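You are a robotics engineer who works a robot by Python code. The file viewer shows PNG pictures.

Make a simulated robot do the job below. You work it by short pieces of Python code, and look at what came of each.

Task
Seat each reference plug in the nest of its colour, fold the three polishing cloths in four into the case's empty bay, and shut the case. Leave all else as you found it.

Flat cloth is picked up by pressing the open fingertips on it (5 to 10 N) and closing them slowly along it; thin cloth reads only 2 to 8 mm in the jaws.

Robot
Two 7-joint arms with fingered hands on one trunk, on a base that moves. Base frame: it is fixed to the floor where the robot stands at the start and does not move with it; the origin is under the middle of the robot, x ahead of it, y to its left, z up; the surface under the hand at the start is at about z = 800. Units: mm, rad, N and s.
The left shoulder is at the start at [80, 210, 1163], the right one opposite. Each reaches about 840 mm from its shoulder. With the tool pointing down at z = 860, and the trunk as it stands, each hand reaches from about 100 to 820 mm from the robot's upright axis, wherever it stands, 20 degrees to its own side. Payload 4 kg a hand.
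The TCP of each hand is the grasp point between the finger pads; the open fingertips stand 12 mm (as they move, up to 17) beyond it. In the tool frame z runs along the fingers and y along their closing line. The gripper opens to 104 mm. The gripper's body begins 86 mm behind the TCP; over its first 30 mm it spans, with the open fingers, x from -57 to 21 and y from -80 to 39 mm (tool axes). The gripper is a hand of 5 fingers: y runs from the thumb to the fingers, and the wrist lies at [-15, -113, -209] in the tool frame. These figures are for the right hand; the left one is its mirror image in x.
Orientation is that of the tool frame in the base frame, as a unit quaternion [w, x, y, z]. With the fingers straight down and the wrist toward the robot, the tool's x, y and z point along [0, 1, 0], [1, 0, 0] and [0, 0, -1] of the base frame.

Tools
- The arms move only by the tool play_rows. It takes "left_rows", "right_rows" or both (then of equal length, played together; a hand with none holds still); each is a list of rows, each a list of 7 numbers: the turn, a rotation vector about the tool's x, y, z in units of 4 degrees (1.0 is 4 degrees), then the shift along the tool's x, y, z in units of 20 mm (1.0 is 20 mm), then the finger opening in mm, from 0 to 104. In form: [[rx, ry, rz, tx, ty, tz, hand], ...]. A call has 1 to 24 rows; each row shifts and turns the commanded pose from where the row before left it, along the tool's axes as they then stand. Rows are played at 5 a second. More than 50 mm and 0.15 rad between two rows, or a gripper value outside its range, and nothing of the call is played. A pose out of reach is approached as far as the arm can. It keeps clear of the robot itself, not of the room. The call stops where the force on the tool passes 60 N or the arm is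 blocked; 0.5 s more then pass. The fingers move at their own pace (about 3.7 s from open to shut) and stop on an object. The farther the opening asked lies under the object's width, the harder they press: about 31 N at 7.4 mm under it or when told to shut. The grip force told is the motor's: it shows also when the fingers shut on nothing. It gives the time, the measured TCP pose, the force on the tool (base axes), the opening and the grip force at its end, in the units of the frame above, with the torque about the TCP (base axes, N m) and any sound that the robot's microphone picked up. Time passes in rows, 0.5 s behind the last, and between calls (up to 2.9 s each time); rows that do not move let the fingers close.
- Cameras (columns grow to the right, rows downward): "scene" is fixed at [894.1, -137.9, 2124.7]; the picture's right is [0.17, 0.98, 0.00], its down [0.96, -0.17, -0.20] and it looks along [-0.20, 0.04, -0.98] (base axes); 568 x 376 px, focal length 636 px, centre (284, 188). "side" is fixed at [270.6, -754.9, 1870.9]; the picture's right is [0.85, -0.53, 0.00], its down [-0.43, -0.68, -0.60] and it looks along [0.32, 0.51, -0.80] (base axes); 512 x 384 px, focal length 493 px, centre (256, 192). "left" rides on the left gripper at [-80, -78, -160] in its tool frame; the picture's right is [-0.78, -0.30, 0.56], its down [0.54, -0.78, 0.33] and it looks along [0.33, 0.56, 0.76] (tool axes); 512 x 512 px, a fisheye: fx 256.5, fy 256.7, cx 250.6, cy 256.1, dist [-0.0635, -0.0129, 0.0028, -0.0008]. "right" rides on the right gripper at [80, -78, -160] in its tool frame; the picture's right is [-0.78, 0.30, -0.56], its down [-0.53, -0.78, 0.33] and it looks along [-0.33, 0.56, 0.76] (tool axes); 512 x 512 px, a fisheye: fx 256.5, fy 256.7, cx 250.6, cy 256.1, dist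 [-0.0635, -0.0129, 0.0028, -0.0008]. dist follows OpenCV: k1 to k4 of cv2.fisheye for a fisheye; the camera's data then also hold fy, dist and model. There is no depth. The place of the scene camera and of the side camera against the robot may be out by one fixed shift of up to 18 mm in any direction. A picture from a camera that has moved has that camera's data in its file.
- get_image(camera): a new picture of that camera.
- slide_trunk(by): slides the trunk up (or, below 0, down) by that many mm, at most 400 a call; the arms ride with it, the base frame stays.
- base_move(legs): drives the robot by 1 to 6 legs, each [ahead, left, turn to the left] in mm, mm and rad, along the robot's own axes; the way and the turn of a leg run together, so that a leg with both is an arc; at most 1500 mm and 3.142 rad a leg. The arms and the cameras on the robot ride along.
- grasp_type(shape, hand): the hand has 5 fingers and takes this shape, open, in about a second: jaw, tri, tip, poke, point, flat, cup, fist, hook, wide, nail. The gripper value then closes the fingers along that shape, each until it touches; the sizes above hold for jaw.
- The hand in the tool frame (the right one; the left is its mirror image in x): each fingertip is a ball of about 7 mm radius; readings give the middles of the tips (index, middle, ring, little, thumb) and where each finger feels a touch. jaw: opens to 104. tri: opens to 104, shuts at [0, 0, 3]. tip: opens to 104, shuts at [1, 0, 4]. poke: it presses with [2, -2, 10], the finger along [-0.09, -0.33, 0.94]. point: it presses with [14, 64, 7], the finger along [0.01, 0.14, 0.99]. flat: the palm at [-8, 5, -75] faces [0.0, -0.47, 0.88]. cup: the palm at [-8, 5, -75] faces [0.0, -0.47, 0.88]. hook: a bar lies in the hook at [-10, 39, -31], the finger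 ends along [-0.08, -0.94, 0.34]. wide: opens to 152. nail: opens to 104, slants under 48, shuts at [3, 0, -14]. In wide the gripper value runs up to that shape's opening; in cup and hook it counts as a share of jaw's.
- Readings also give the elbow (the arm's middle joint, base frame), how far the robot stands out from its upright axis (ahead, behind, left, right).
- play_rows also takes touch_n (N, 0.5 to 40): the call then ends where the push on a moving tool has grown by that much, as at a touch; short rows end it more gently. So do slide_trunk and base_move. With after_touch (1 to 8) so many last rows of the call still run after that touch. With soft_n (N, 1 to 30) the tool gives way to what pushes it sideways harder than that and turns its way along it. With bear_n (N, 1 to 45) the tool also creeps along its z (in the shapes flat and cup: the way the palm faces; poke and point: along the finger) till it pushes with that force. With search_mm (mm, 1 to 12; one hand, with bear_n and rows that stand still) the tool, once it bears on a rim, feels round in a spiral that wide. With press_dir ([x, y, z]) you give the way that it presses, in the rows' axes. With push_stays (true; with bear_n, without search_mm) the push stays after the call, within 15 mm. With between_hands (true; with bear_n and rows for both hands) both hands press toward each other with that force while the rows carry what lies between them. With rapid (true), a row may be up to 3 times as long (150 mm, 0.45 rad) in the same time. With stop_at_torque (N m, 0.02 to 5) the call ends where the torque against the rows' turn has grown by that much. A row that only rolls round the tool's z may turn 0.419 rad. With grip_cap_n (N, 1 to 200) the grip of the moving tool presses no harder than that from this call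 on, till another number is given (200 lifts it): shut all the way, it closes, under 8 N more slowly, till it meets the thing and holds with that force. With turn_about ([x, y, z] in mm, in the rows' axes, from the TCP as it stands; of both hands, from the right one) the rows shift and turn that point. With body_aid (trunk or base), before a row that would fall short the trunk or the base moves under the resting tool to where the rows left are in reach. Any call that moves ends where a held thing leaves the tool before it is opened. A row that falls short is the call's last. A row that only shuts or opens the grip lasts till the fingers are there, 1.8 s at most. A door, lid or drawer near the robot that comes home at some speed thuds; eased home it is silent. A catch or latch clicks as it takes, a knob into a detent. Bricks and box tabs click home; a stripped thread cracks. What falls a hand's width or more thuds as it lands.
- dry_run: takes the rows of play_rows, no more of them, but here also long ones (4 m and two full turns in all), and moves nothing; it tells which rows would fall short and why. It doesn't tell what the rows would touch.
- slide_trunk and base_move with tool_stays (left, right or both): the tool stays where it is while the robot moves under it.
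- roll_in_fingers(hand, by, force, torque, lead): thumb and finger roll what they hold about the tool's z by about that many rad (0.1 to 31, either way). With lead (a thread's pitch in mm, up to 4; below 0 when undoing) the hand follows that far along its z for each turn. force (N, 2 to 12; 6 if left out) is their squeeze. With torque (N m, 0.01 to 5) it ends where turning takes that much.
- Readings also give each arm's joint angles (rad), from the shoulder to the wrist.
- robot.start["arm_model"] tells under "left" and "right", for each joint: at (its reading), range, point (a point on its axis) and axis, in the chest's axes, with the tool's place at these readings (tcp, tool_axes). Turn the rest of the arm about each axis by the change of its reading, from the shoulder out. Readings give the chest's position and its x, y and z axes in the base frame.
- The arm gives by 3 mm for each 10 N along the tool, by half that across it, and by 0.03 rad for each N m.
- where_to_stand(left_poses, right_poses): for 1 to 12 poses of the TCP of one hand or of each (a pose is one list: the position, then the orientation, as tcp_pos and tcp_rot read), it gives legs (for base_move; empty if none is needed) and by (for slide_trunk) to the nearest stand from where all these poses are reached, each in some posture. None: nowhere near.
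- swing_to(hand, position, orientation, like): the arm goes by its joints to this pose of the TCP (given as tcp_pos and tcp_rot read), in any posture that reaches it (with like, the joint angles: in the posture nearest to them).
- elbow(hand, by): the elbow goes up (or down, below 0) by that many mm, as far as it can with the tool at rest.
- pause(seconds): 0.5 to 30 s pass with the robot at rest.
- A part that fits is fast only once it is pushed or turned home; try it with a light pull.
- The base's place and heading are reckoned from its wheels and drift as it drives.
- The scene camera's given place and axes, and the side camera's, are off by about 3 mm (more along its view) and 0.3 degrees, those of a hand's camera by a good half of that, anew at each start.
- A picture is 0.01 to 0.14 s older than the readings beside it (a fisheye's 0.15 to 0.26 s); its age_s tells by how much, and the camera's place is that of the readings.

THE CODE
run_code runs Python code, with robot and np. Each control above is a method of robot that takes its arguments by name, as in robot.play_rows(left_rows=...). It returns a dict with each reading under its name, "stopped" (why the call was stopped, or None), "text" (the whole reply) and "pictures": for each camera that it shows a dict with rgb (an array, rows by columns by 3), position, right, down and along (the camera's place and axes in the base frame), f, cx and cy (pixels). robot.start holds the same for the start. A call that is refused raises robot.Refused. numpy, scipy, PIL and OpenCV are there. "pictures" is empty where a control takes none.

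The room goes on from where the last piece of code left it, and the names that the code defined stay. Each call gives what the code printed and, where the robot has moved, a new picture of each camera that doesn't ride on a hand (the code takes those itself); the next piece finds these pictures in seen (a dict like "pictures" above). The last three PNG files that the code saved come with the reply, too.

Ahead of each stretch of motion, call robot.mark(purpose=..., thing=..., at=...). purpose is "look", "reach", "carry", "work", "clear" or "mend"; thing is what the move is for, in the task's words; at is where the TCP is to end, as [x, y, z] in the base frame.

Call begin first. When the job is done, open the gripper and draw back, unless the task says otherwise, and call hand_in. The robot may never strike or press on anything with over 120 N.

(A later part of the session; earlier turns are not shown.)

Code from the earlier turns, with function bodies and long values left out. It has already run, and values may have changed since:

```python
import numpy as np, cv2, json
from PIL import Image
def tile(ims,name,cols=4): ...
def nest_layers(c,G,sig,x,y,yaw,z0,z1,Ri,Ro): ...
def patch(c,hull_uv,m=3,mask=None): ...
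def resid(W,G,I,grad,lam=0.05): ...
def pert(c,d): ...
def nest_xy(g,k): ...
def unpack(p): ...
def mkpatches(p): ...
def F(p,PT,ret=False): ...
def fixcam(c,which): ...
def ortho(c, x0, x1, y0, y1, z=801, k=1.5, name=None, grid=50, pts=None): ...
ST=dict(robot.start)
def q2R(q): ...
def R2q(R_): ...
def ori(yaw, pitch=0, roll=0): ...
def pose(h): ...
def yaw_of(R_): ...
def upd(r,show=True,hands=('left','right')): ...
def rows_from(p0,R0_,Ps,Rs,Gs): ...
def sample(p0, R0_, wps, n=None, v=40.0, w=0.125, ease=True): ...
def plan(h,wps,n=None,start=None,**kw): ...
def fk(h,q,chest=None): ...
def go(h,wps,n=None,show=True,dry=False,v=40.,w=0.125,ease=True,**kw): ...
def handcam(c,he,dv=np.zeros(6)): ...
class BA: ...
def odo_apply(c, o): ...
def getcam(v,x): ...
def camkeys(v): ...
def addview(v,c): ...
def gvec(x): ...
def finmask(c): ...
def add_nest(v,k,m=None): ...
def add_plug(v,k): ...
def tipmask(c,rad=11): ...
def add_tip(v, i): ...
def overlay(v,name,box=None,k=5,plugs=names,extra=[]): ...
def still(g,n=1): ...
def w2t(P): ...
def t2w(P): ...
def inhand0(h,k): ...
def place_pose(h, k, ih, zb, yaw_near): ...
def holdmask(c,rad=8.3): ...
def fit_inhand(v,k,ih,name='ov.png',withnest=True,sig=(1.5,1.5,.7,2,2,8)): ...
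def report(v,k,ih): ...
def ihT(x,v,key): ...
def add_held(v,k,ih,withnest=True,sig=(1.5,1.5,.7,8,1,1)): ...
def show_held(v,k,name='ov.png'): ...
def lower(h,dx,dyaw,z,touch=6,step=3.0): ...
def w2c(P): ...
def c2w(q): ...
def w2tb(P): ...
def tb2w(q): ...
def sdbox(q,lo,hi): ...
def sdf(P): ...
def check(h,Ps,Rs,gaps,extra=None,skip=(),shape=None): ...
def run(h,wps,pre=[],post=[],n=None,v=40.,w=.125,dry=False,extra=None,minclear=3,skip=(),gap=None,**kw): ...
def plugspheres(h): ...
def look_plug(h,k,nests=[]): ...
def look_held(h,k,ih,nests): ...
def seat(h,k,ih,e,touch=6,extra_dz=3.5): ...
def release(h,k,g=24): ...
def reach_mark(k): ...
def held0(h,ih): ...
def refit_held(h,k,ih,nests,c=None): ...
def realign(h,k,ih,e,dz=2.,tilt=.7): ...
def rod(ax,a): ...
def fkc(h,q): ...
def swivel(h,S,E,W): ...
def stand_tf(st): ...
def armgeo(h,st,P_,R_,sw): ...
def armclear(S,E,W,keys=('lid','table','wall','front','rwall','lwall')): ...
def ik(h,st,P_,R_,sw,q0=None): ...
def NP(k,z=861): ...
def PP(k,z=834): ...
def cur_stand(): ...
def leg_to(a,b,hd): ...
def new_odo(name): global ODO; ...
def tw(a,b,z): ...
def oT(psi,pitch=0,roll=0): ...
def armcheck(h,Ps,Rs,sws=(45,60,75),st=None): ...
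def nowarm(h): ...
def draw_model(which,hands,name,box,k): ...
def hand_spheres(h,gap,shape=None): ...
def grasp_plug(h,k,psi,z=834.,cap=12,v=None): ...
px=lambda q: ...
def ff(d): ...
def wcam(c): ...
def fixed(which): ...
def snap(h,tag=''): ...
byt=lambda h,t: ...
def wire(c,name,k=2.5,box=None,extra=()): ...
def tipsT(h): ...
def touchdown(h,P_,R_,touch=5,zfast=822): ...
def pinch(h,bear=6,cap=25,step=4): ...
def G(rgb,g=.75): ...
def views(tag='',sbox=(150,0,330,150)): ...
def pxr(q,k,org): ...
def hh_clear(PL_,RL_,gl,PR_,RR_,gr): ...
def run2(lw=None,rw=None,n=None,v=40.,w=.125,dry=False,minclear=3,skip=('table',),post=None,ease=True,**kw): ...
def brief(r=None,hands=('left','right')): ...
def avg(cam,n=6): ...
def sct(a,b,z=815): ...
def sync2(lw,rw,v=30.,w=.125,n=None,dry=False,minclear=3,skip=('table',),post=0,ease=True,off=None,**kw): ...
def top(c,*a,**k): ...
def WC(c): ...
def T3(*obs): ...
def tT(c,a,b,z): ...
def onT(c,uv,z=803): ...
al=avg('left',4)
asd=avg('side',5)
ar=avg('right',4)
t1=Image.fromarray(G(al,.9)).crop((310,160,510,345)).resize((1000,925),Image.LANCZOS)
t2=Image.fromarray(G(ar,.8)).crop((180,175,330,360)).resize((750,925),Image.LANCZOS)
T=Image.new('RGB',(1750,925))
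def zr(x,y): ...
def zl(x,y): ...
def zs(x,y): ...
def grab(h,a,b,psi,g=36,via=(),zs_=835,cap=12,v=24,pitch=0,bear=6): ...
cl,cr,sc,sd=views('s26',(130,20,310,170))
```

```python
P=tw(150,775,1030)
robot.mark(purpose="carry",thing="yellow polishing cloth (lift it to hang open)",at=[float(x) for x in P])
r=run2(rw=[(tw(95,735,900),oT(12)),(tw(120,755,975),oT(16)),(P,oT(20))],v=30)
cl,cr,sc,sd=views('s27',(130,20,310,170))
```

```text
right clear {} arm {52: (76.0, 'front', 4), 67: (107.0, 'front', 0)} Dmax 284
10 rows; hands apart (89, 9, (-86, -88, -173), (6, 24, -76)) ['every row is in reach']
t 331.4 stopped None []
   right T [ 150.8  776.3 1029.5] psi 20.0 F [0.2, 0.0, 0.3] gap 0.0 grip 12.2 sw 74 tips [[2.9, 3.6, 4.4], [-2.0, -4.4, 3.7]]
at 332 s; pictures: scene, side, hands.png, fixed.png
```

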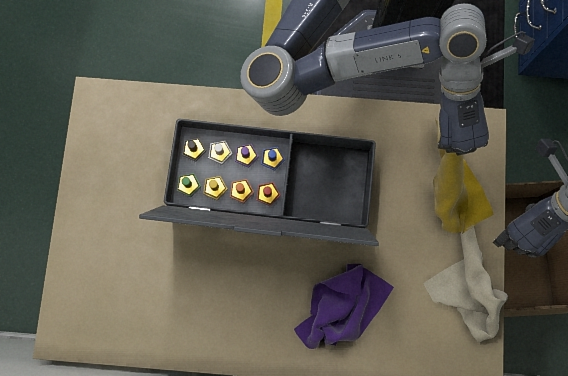

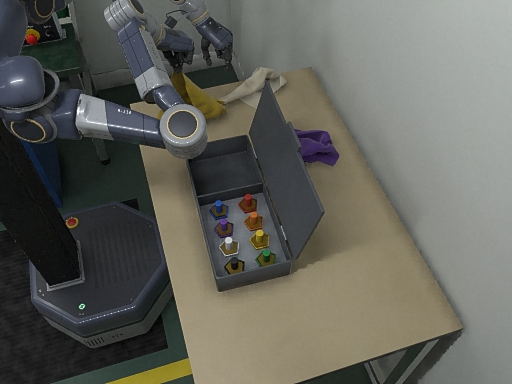

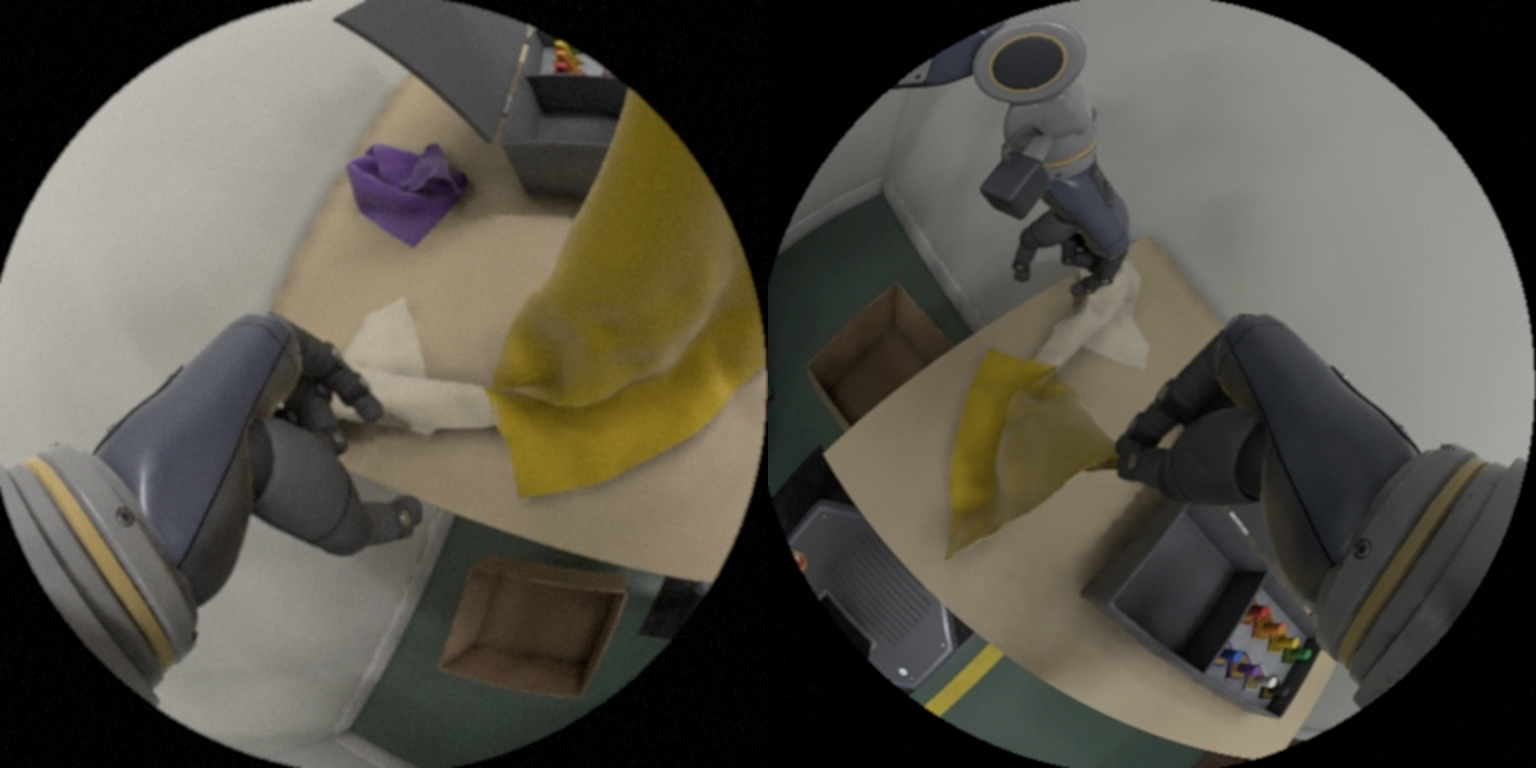

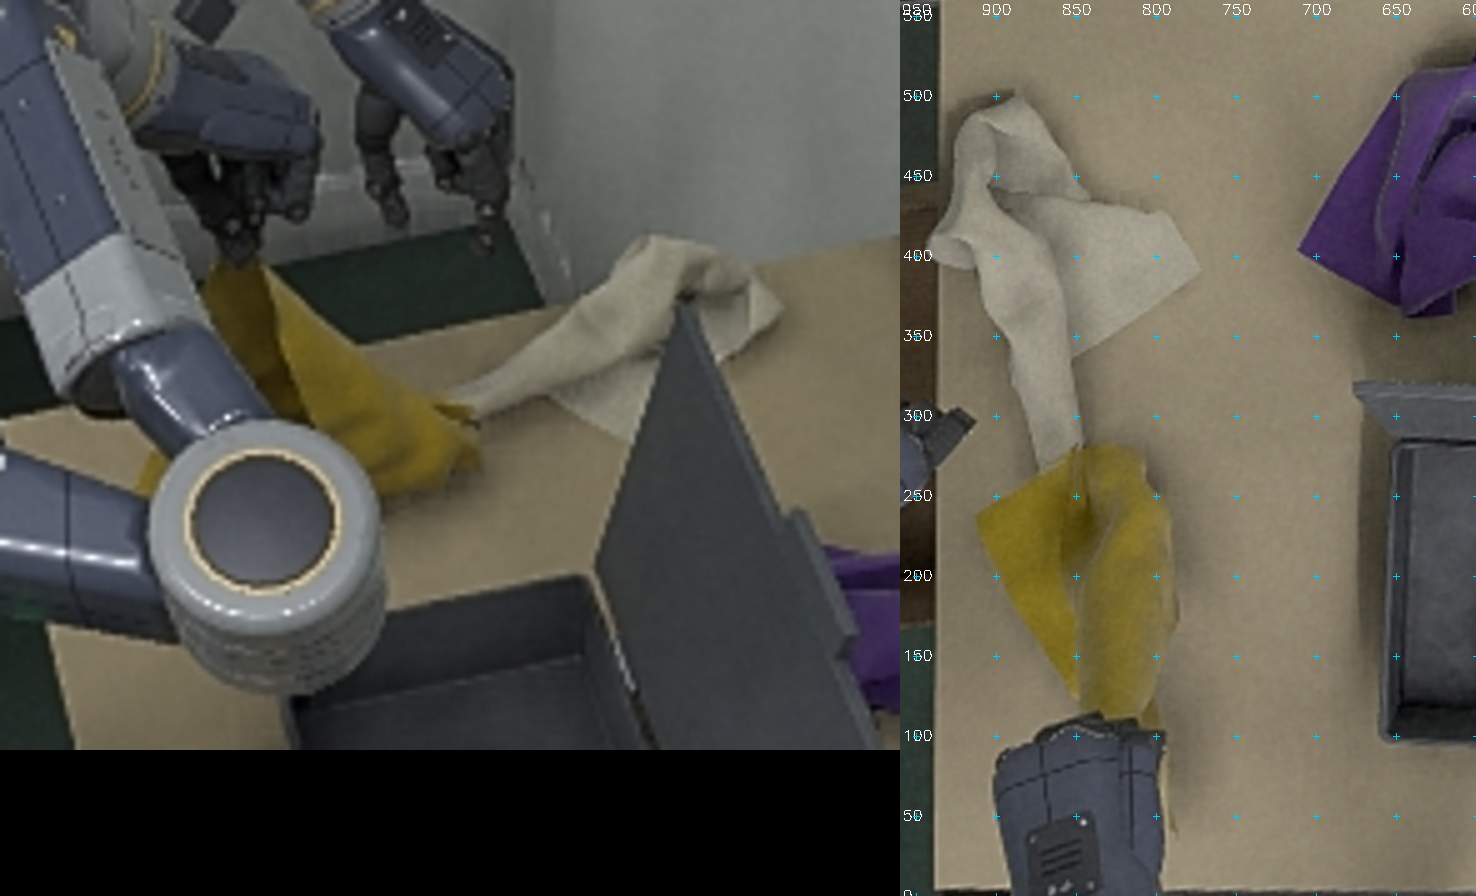

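```python
ar=avg('right',4); cr['rgb']=ar; sc['rgb']=avg('scene',4); sd['rgb']=avg('side',4)
t2=Image.fromarray(G(ar,.8)).crop((90,210,260,390)).resize((850,900),Image.LANCZOS)
t3=Image.fromarray(G(sc['rgb'],.8)).crop((415,100,505,240)).resize((579,900),Image.LANCZOS)
t4=Image.fromarray(G(sd['rgb'],.8)).crop((140,60,200,140)).resize((450,600),Image.LANCZOS)
T=Image.new('RGB',(1880,900)); T.paste(t2,(0,0)); T.paste(t3,(850,0)); T.paste(t4,(1430,0)); T.save('z1.png')
print('D',T3((cr,(120,371)),(sc,tT(sc,38,787,802))), [onT(cr,(120,371),z) for z in (803,830,860)])
```

```text
D (array([ 46.5, 781.6, 826.6]), array([-0.,  0.,  0.,  0.])) [array([ 46.2, 778.8, 803. ]), array([ 46.6, 782. , 830. ]), array([ 47.1, 785.6, 860. ])]
at 332 s; pictures: z1.png
```

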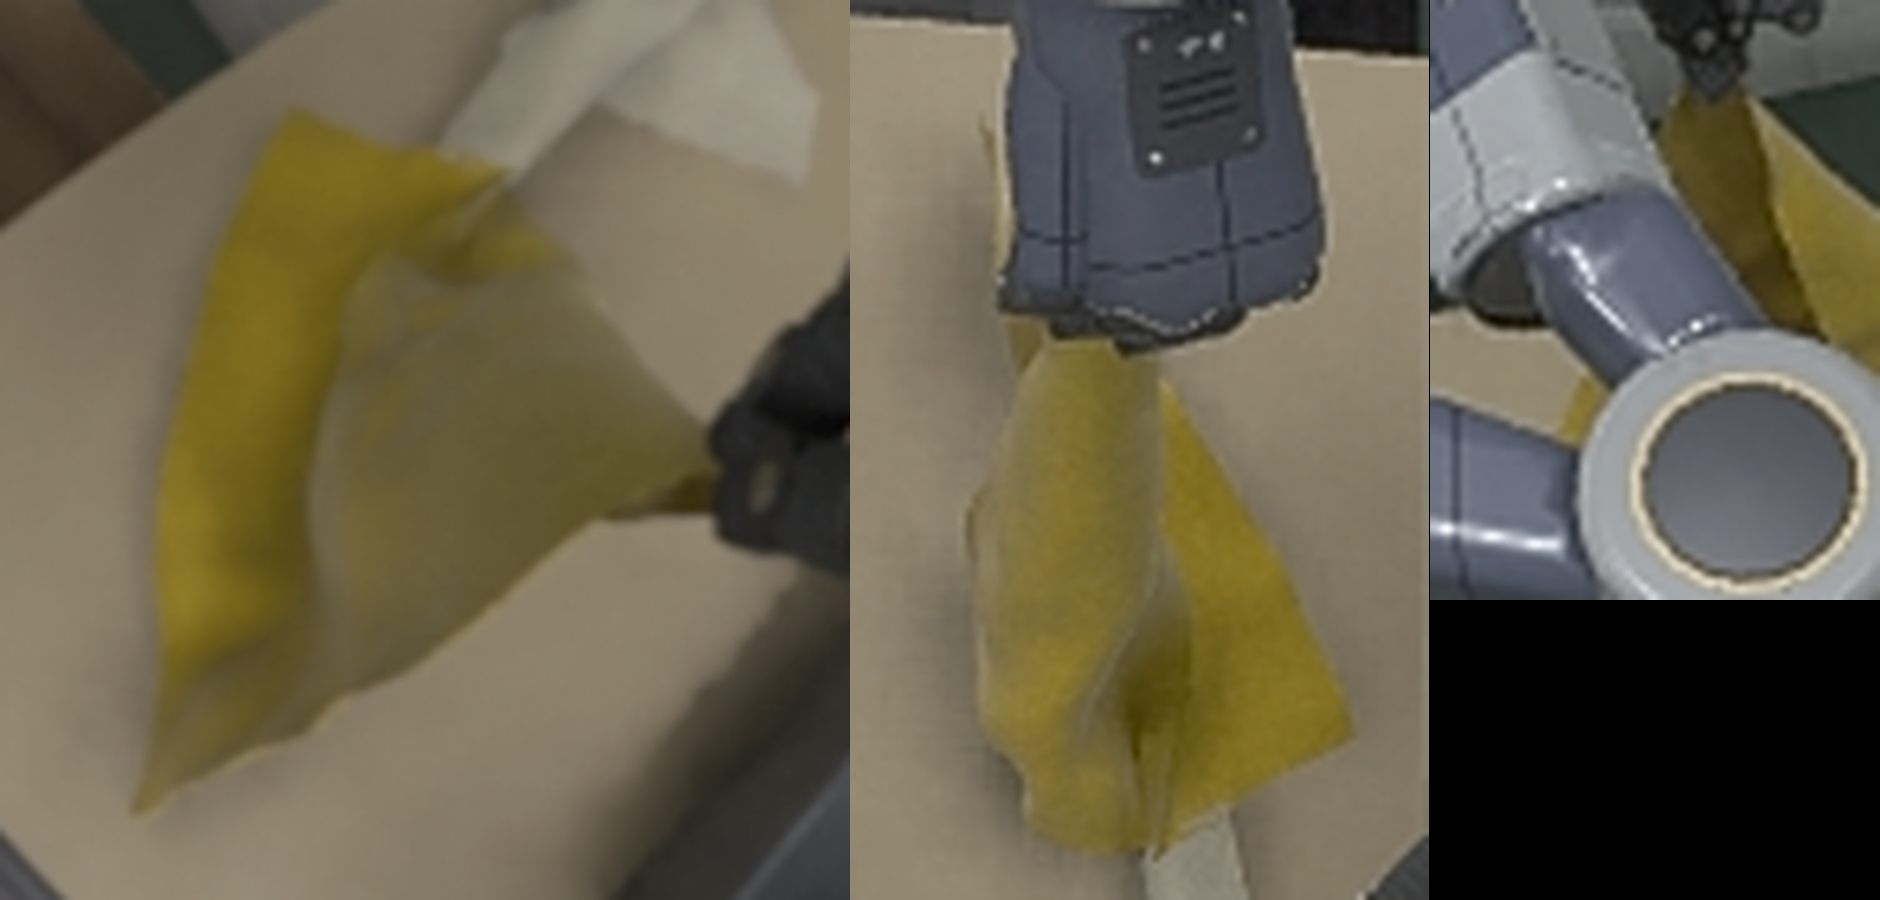

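```python
robot.mark(purpose="reach",thing="yellow polishing cloth (the neighbouring corner)",at=[float(x) for x in tw(70,800,812)])
lw=[(tw(200,935,905),oT(-38),40),(tw(110,895,895),oT(-30),38),(tw(72,825,870),oT(-22),38)]
rw=[(tw(165,750,995),oT(22)),(tw(182,722,945),oT(24)),(tw(195,708,905),oT(25))]
sync2(lw,rw,v=24,dry=True)
r=sync2(lw,rw,v=24)
cl,cr,sc,sd=views('s28',(130,20,310,170))
tile([top(cr,0,280,680,950,z=803,k=3,grid=25,gam=.75),top(cl,0,280,680,950,z=803,k=3,grid=25,gam=.75)],'z1.png',2)
```

```text
left clear {} arm {59: (210.0, 'table', 13), 74: (232.0, 'table', 13)} Dmax 388
right clear {} arm {59: (110.0, 'front', 9), 74: (156.0, 'front', 12)} Dmax 290
14 rows; hands apart (77, 12, (-86, -88, -173), (86, -88, -173)) TCP dist 173..228 ['every row is in reach']
left clear {} arm {59: (210.0, 'table', 13), 74: (232.0, 'table', 13)} Dmax 388
right clear {} arm {59: (110.0, 'front', 9), 74: (156.0, 'front', 12)} Dmax 290
14 rows; hands apart (77, 12, (-86, -88, -173), (86, -88, -173)) TCP dist 173..228 ['every row is in reach']
t 335.4 stopped None []
   left T [ 72.4 824.6 870.4] psi -22.1 F [0.5, 2.2, -0.4] gap 36.4 grip 0.1 sw 58 tips [[-1.1, 26.0, 4.6], [0.0, -26.6, 2.6]]
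   right T [194.8 707.5 904.4] psi 25.2 F [-0.4, -0.3, 1.9] gap 0.0 grip 11.5 sw 70 tips [[2.9, 3.6, 4.4], [-3.2, -3.5, 4.2]]
at 335 s; pictures: scene, side, hands.png, fixed.png, z1.png
```

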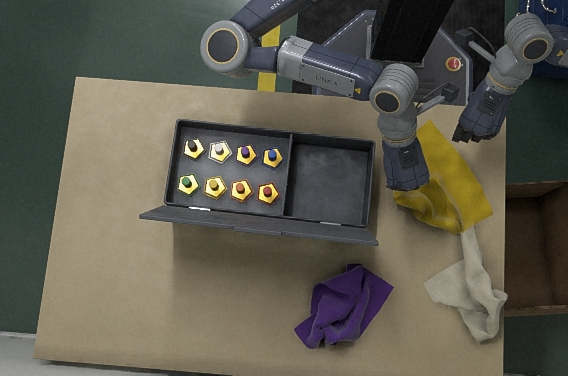

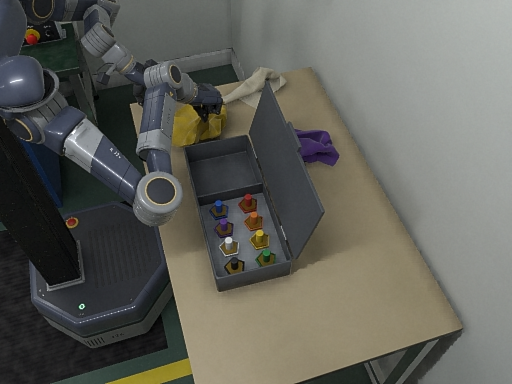

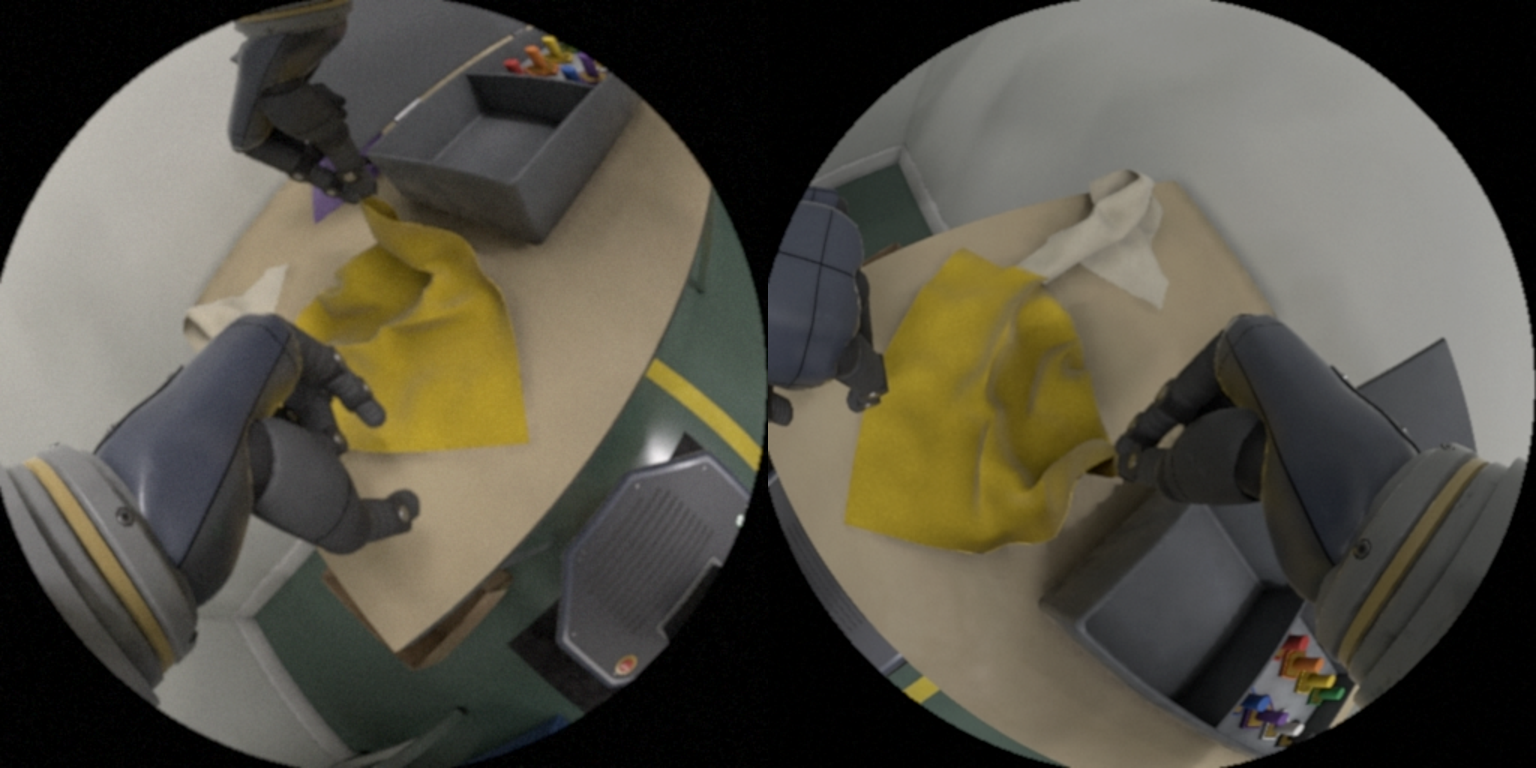

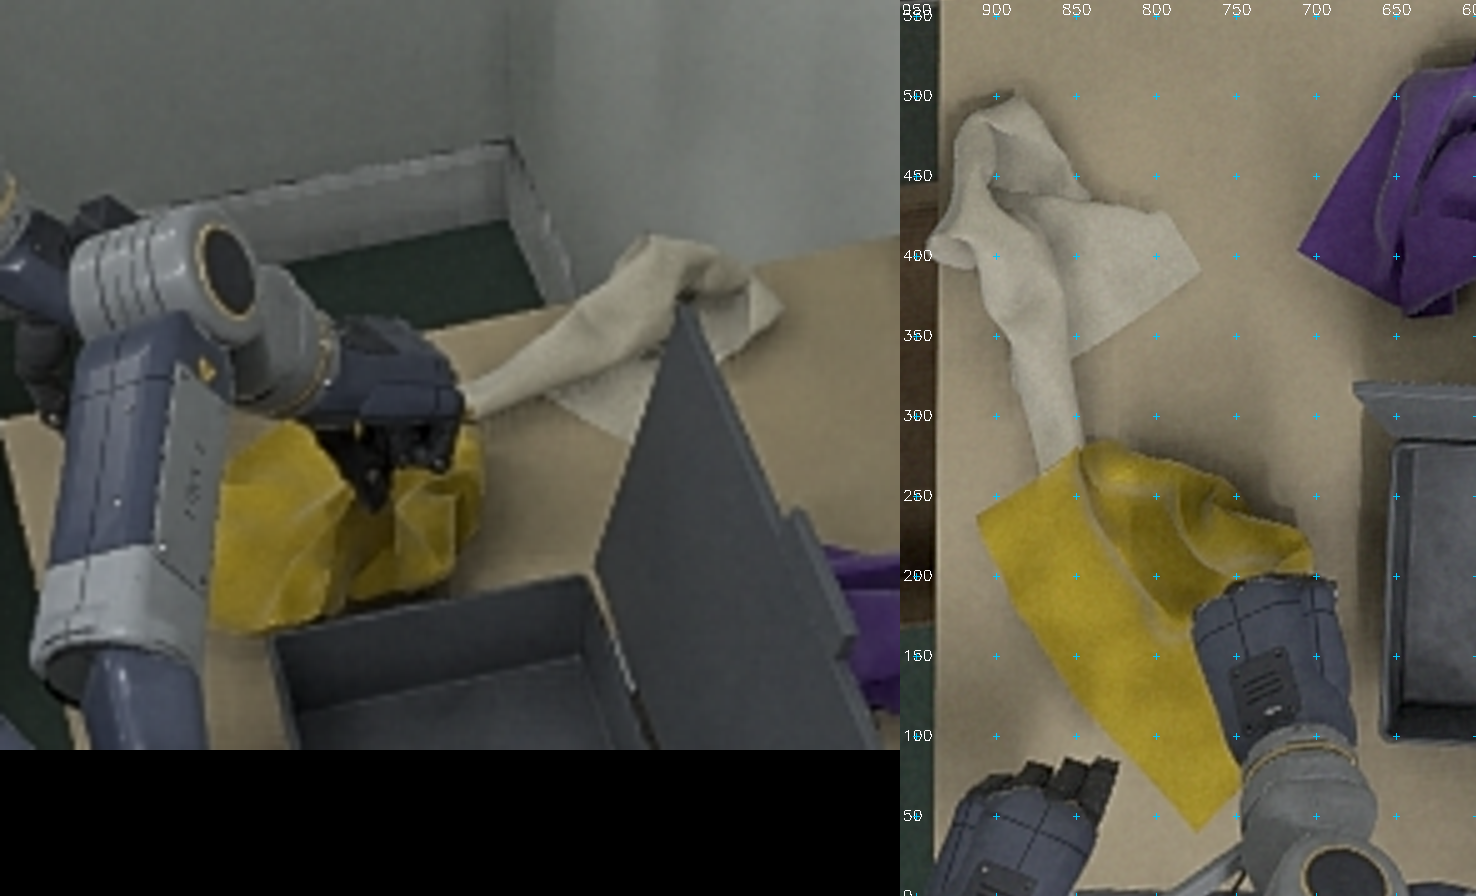

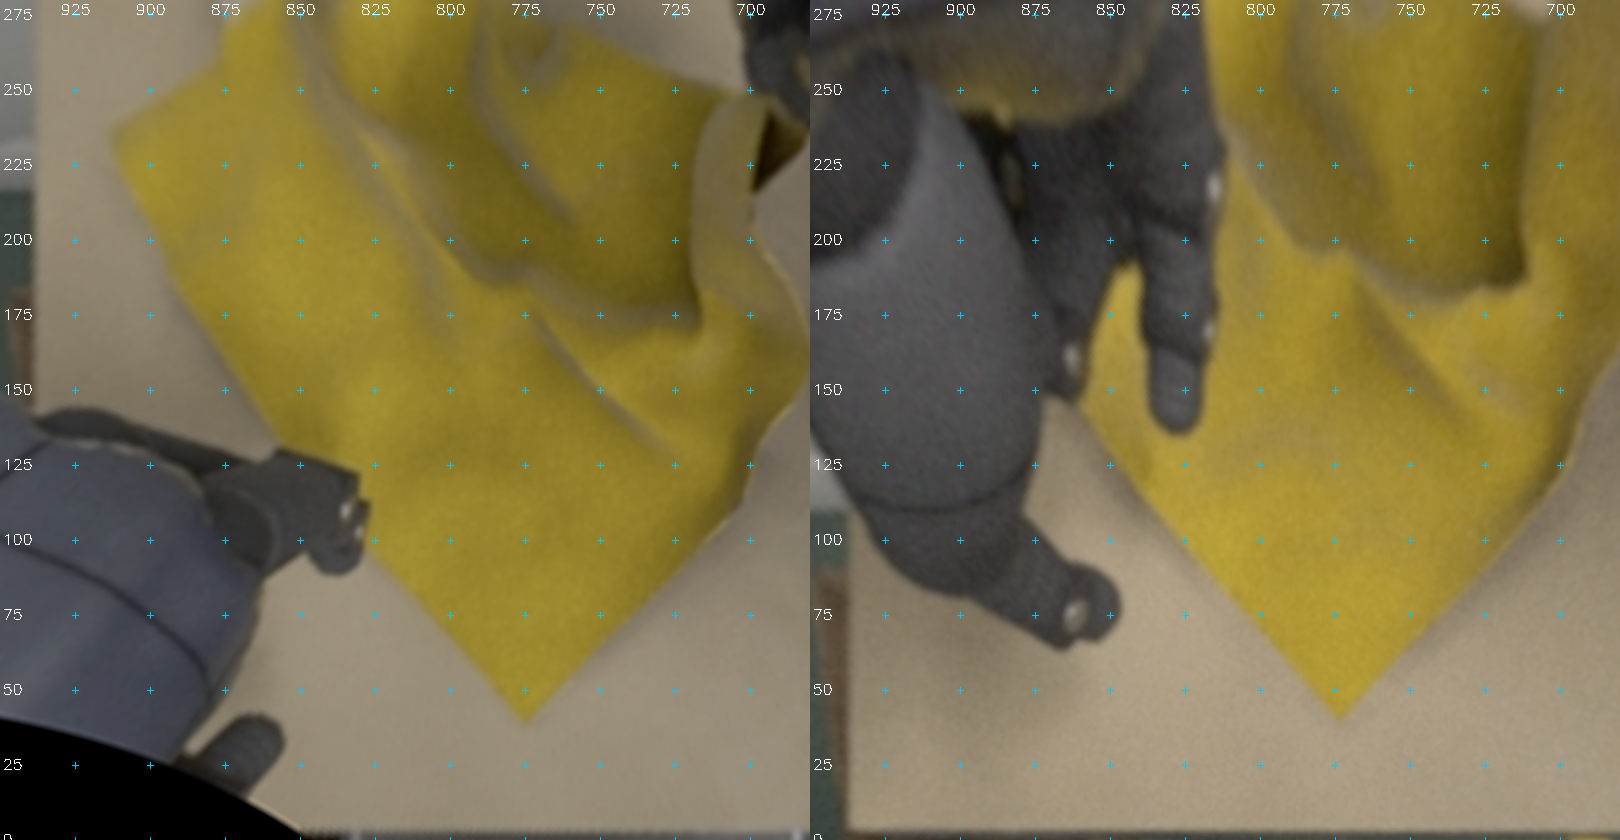

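```python
robot.mark(purpose="reach",thing="yellow polishing cloth (the neighbouring corner)",at=[float(x) for x in tw(57,772,812)])
grab('left',57,772,-12,32,via=[(tw(62,790,852),oT(-16),32)],zs_=832)
r=run2(lw=[(tw(60,778,838),oT(-12))],v=10,ease=False)
cl,cr,sc,sd=views('s29',(130,20,310,170))
```

```text
left clear {} arm {43: (136.0, 'table', 4), 58: (166.0, 'table', 4)} Dmax 249
5 rows; hands apart (67, 2, (15, -62, -142), (86, -88, -173)) ['every row is in reach']
t 336.9 stopped None []
   left T [ 56.7 772.  831.5] psi -11.7 F [0.8, 0.9, 0.0] gap 31.3 grip 0.0 sw 49 tips [[-0.4, 23.3, 4.1], [-0.1, -24.2, 2.7]]
clear {}
t 338.8 stopped: stopped in row 6 (left hand): the force on the tool changed by as much as was asked; the commanded pose now lies on the row's line, as far along as the tool got
  left [560.5 251.3 812.9] yaw -26.2 z [ 0.  0. -1.] F [0.9, 2.5, 1.0] gap 31.3 grip 0.1 elbow [586.0, 578.0, 942.0]
    left joints allow a turn about the tool's z of : [1.222, -0.349]
    stopped in row 6 (left hand) : the force on the tool changed by as much as was asked; the commanded pose now lies on the row's line, as far along as the tool got
[[ 80. 766. 809.]
 [ 33. 777. 810.]]
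t 343.1 stopped: None
  left [560.8 251.4 810.5] yaw -26.2 z [ 0. -0. -1.] F [0.0, 0.9, 5.4] gap 9.4 grip 12.0 elbow [585.0, 581.0, 941.0]
    left_mean force : [-0.16, 1.84, 5.28]
    right_mean force : [-1.08, 0.26, 1.48]
    left joints allow a turn about the tool's z of : [1.222, -0.349]
[[-2.2, 4.6, 1.8], [8.0, -1.3, -57.9], [24.8, -5.2, -64.5], [37.1, -5.2, -70.4], [-1.7, -5.7, 0.9]]
left clear {} arm {34: (125.0, 'table', 2), 49: (145.0, 'table', 0)} Dmax 255
3 rows; hands apart (68, 2, (15, -85, -172), (86, -88, -173)) ['every row is in reach']
t 343.9 stopped stopped in row 3 (left hand): the held thing left the tool; the commanded pose is now the measured one []
   left T [ 58.9 777.  829.2] psi -12.3 F [-0.5, -0.3, -1.2] gap 4.0 grip 0.1 sw 49 tips [[-1.2, 7.0, 2.9], [-0.3, -6.0, 2.1]]
at 344 s; pictures: scene, side, hands.png, fixed.png
```

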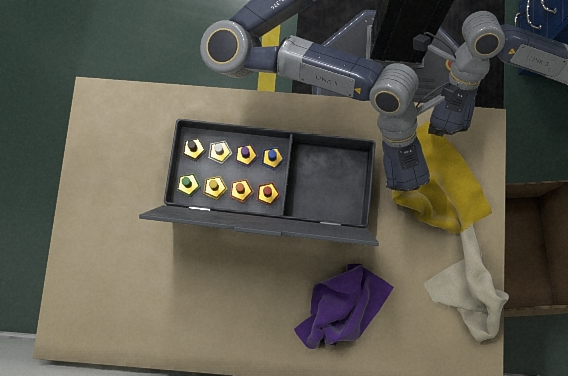

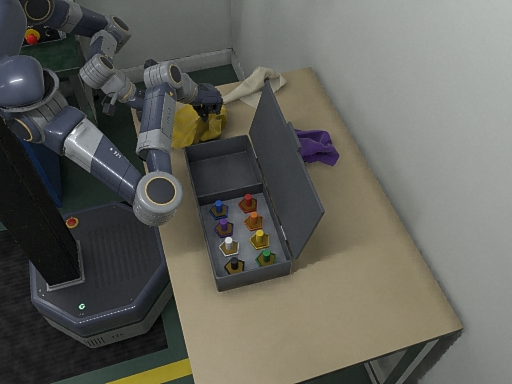

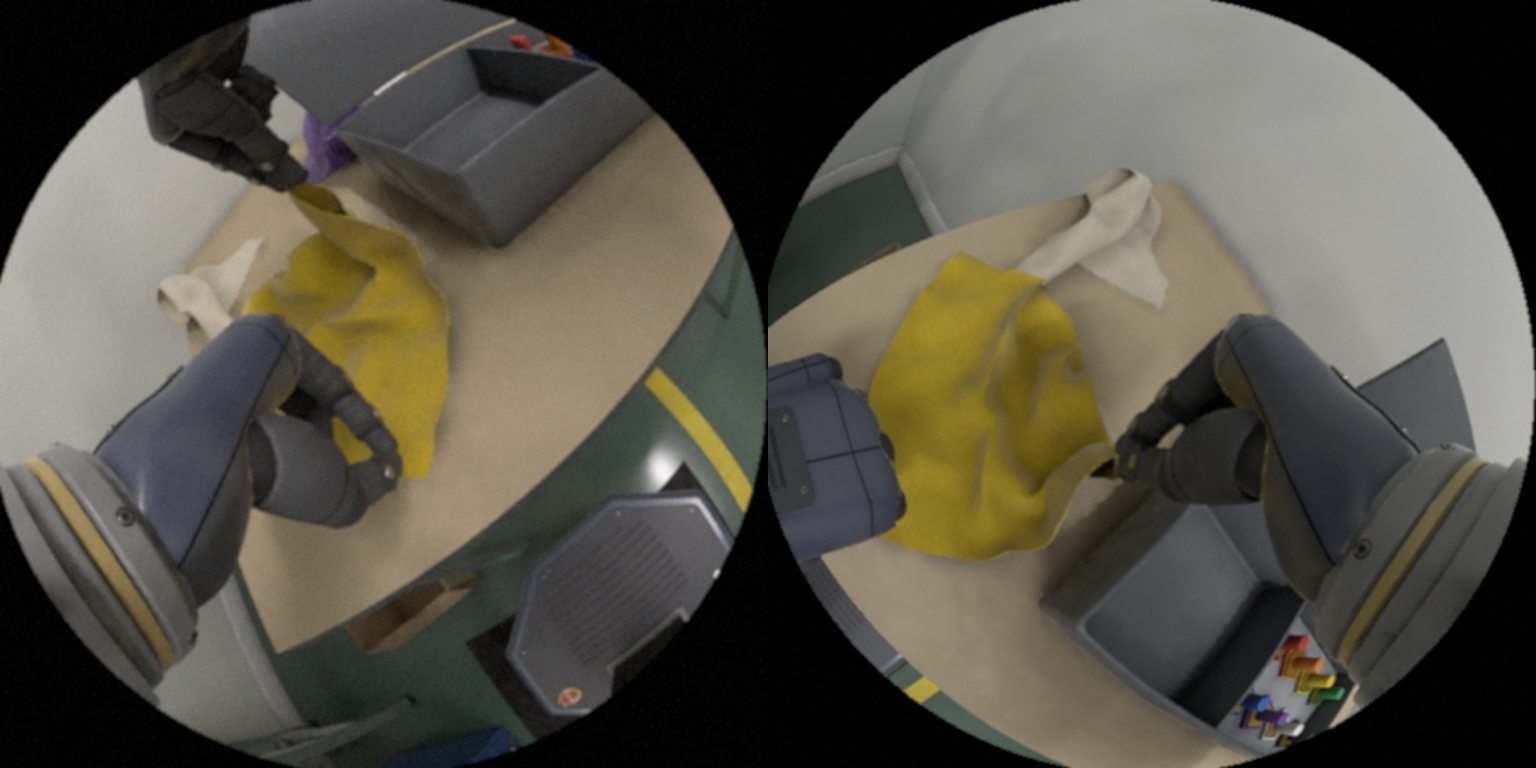

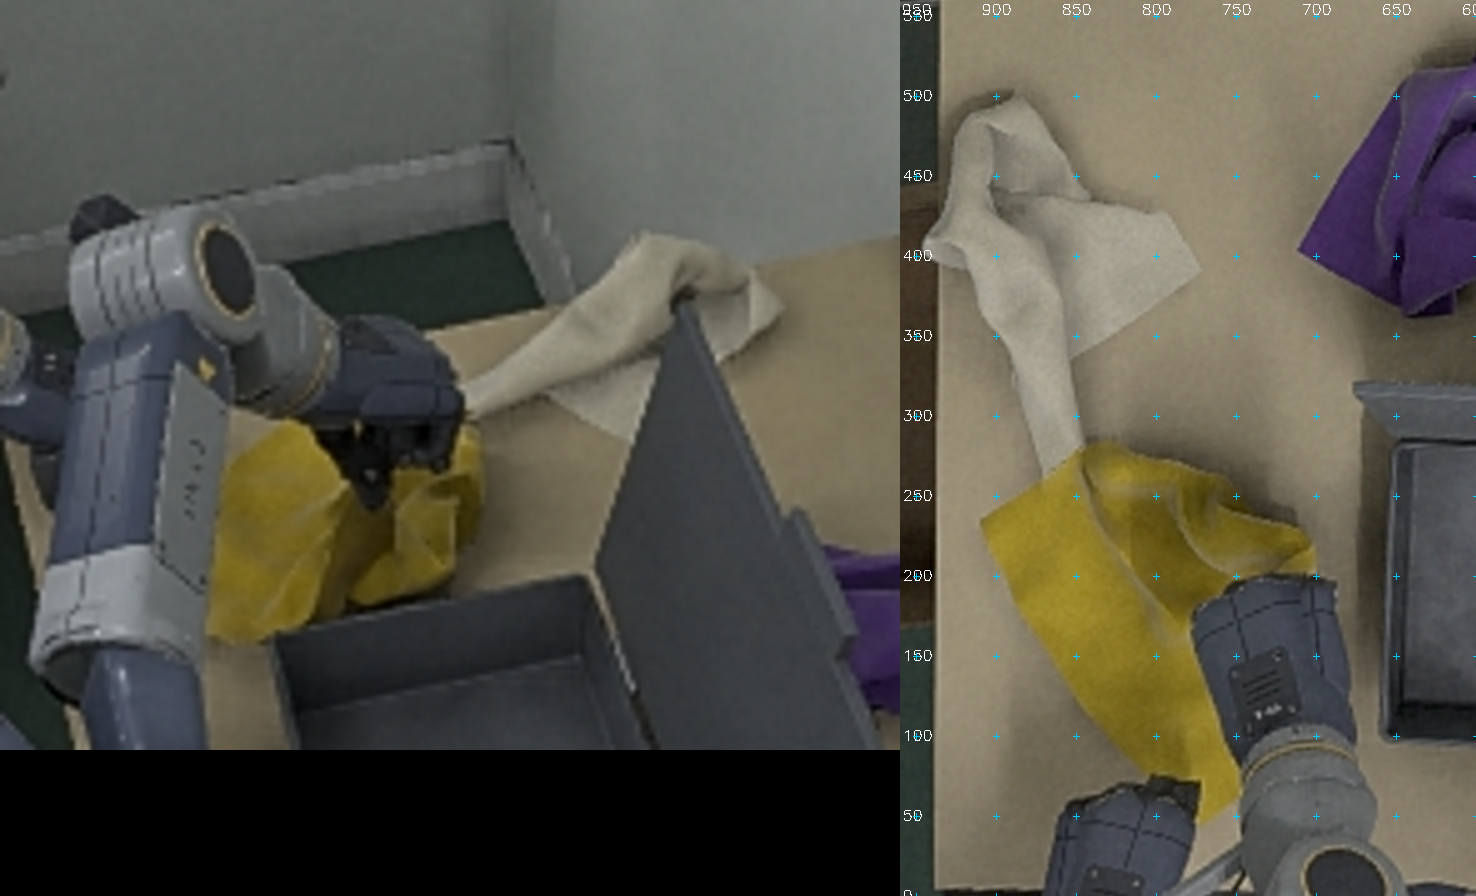

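```python
cl['rgb']=avg('left',3); cr['rgb']=avg('right',3); sc['rgb']=avg('scene',3)
tile([top(c,10,150,700,840,z=803,k=4.4,grid=10,gam=.75) for c in (cl,cr,sc)],'z1.png',3)
```

```text
at 344 s; pictures: z1.png
```

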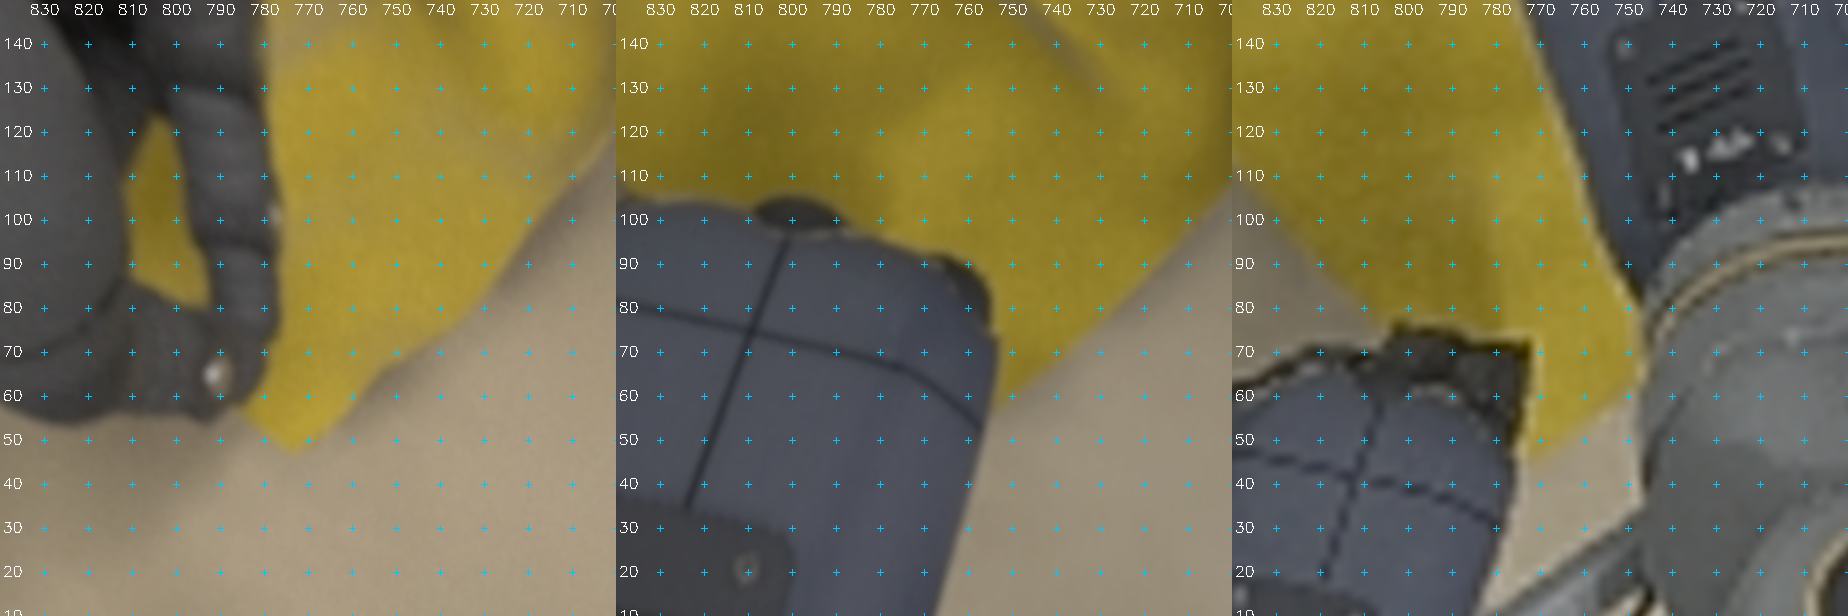

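```python
robot.mark(purpose="mend",thing="yellow polishing cloth (the neighbouring corner)",at=[float(x) for x in tw(70,767,812)])
grab('left',70,767,-46,46,via=[(tw(63,774,838),oT(-26),46)],zs_=832,bear=8,cap=14,v=20)
cl=snap('left'); print(ST['left_touch'] if 'left_touch' in ST else None)
im0=Image.fromarray(G(cl['rgb'],.8)).crop((150,180,370,400)).resize((660,660),Image.BICUBIC)
r=run2(lw=[(tw(70,772,838),oT(-46))],v=10,ease=False)
cl,cr,sc,sd=views('s30',(130,20,310,170))
tile([im0,Image.fromarray(G(cl['rgb'],.8)).crop((150,180,370,400)).resize((660,660),Image.BICUBIC)],'z1.png',2)
```

```text
left clear {} arm {34: (131.0, 'table', 0), 49: (152.0, 'table', 0)} Dmax 251
7 rows; hands apart (63, 6, (15, -113, -209), (86, -88, -173)) ['every row is in reach']
t 345.7 stopped None []
   left T [ 69.5 767.5 831.9] psi -46.0 F [-1.4, 1.7, -0.5] gap 42.5 grip 0.0 sw 66 tips [[-0.1, 30.0, 3.7], [0.3, -31.7, 3.2]]
clear {}
t 347.7 stopped: stopped in row 7 (left hand): the force on the tool changed by as much as was asked; the commanded pose now lies on the row's line, as far along as the tool got
  left [571.9 242.6 812.8] yaw -60.0 z [ 0.   -0.01 -1.  ] F [-1.4, 2.0, 1.1] gap 45.0 grip 0.0 elbow [607.0, 638.0, 994.0]
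    left joints allow a turn about the tool's z of : [2.094, -1.047]
    stopped in row 7 (left hand) : the force on the tool changed by as much as was asked; the commanded pose now lies on the row's line, as far along as the tool got
[[ 91. 744. 809.]
 [ 48. 789. 809.]]
t 351.0 stopped: None
  left [572.4 242.5 810.9] yaw -60.0 z [-0.   -0.01 -1.  ] F [-0.5, 3.1, 9.4] gap 11.5 grip 14.0 elbow [607.0, 639.0, 993.0]
    left_mean force : [-0.76, 2.69, 7.22]
    left_touch : [None, None, None, None, [-3.8, -10.7, 10.9]]
    right_mean force : [-0.63, 0.36, 1.09]
    left joints allow a turn about the tool's z of : [0.698, -1.047]
[[-2.3, 6.9, 1.9], [8.4, -1.5, -59.0], [24.6, -5.4, -64.8], [37.4, -4.5, -69.6], [0.2, -8.7, 0.6]]
[None, None, None, None, [-3.8, -10.7, 10.9]]
left clear {} arm {50: (161.0, 'table', 0), 65: (180.0, 'table', 0)} Dmax 257
3 rows; hands apart (64, 2, (15, -85, -172), (86, -88, -173)) ['every row is in reach']
t 352.1 stopped None []
   left T [ 69.8 772.1 834.6] psi -45.9 F [0.1, 1.8, -2.1] gap 6.5 grip 15.0 sw 66 tips [[-2.8, 6.3, 2.3], [-1.1, -7.4, 2.2]]
at 352 s; pictures: scene, side, hands.png, fixed.png, z1.png
```

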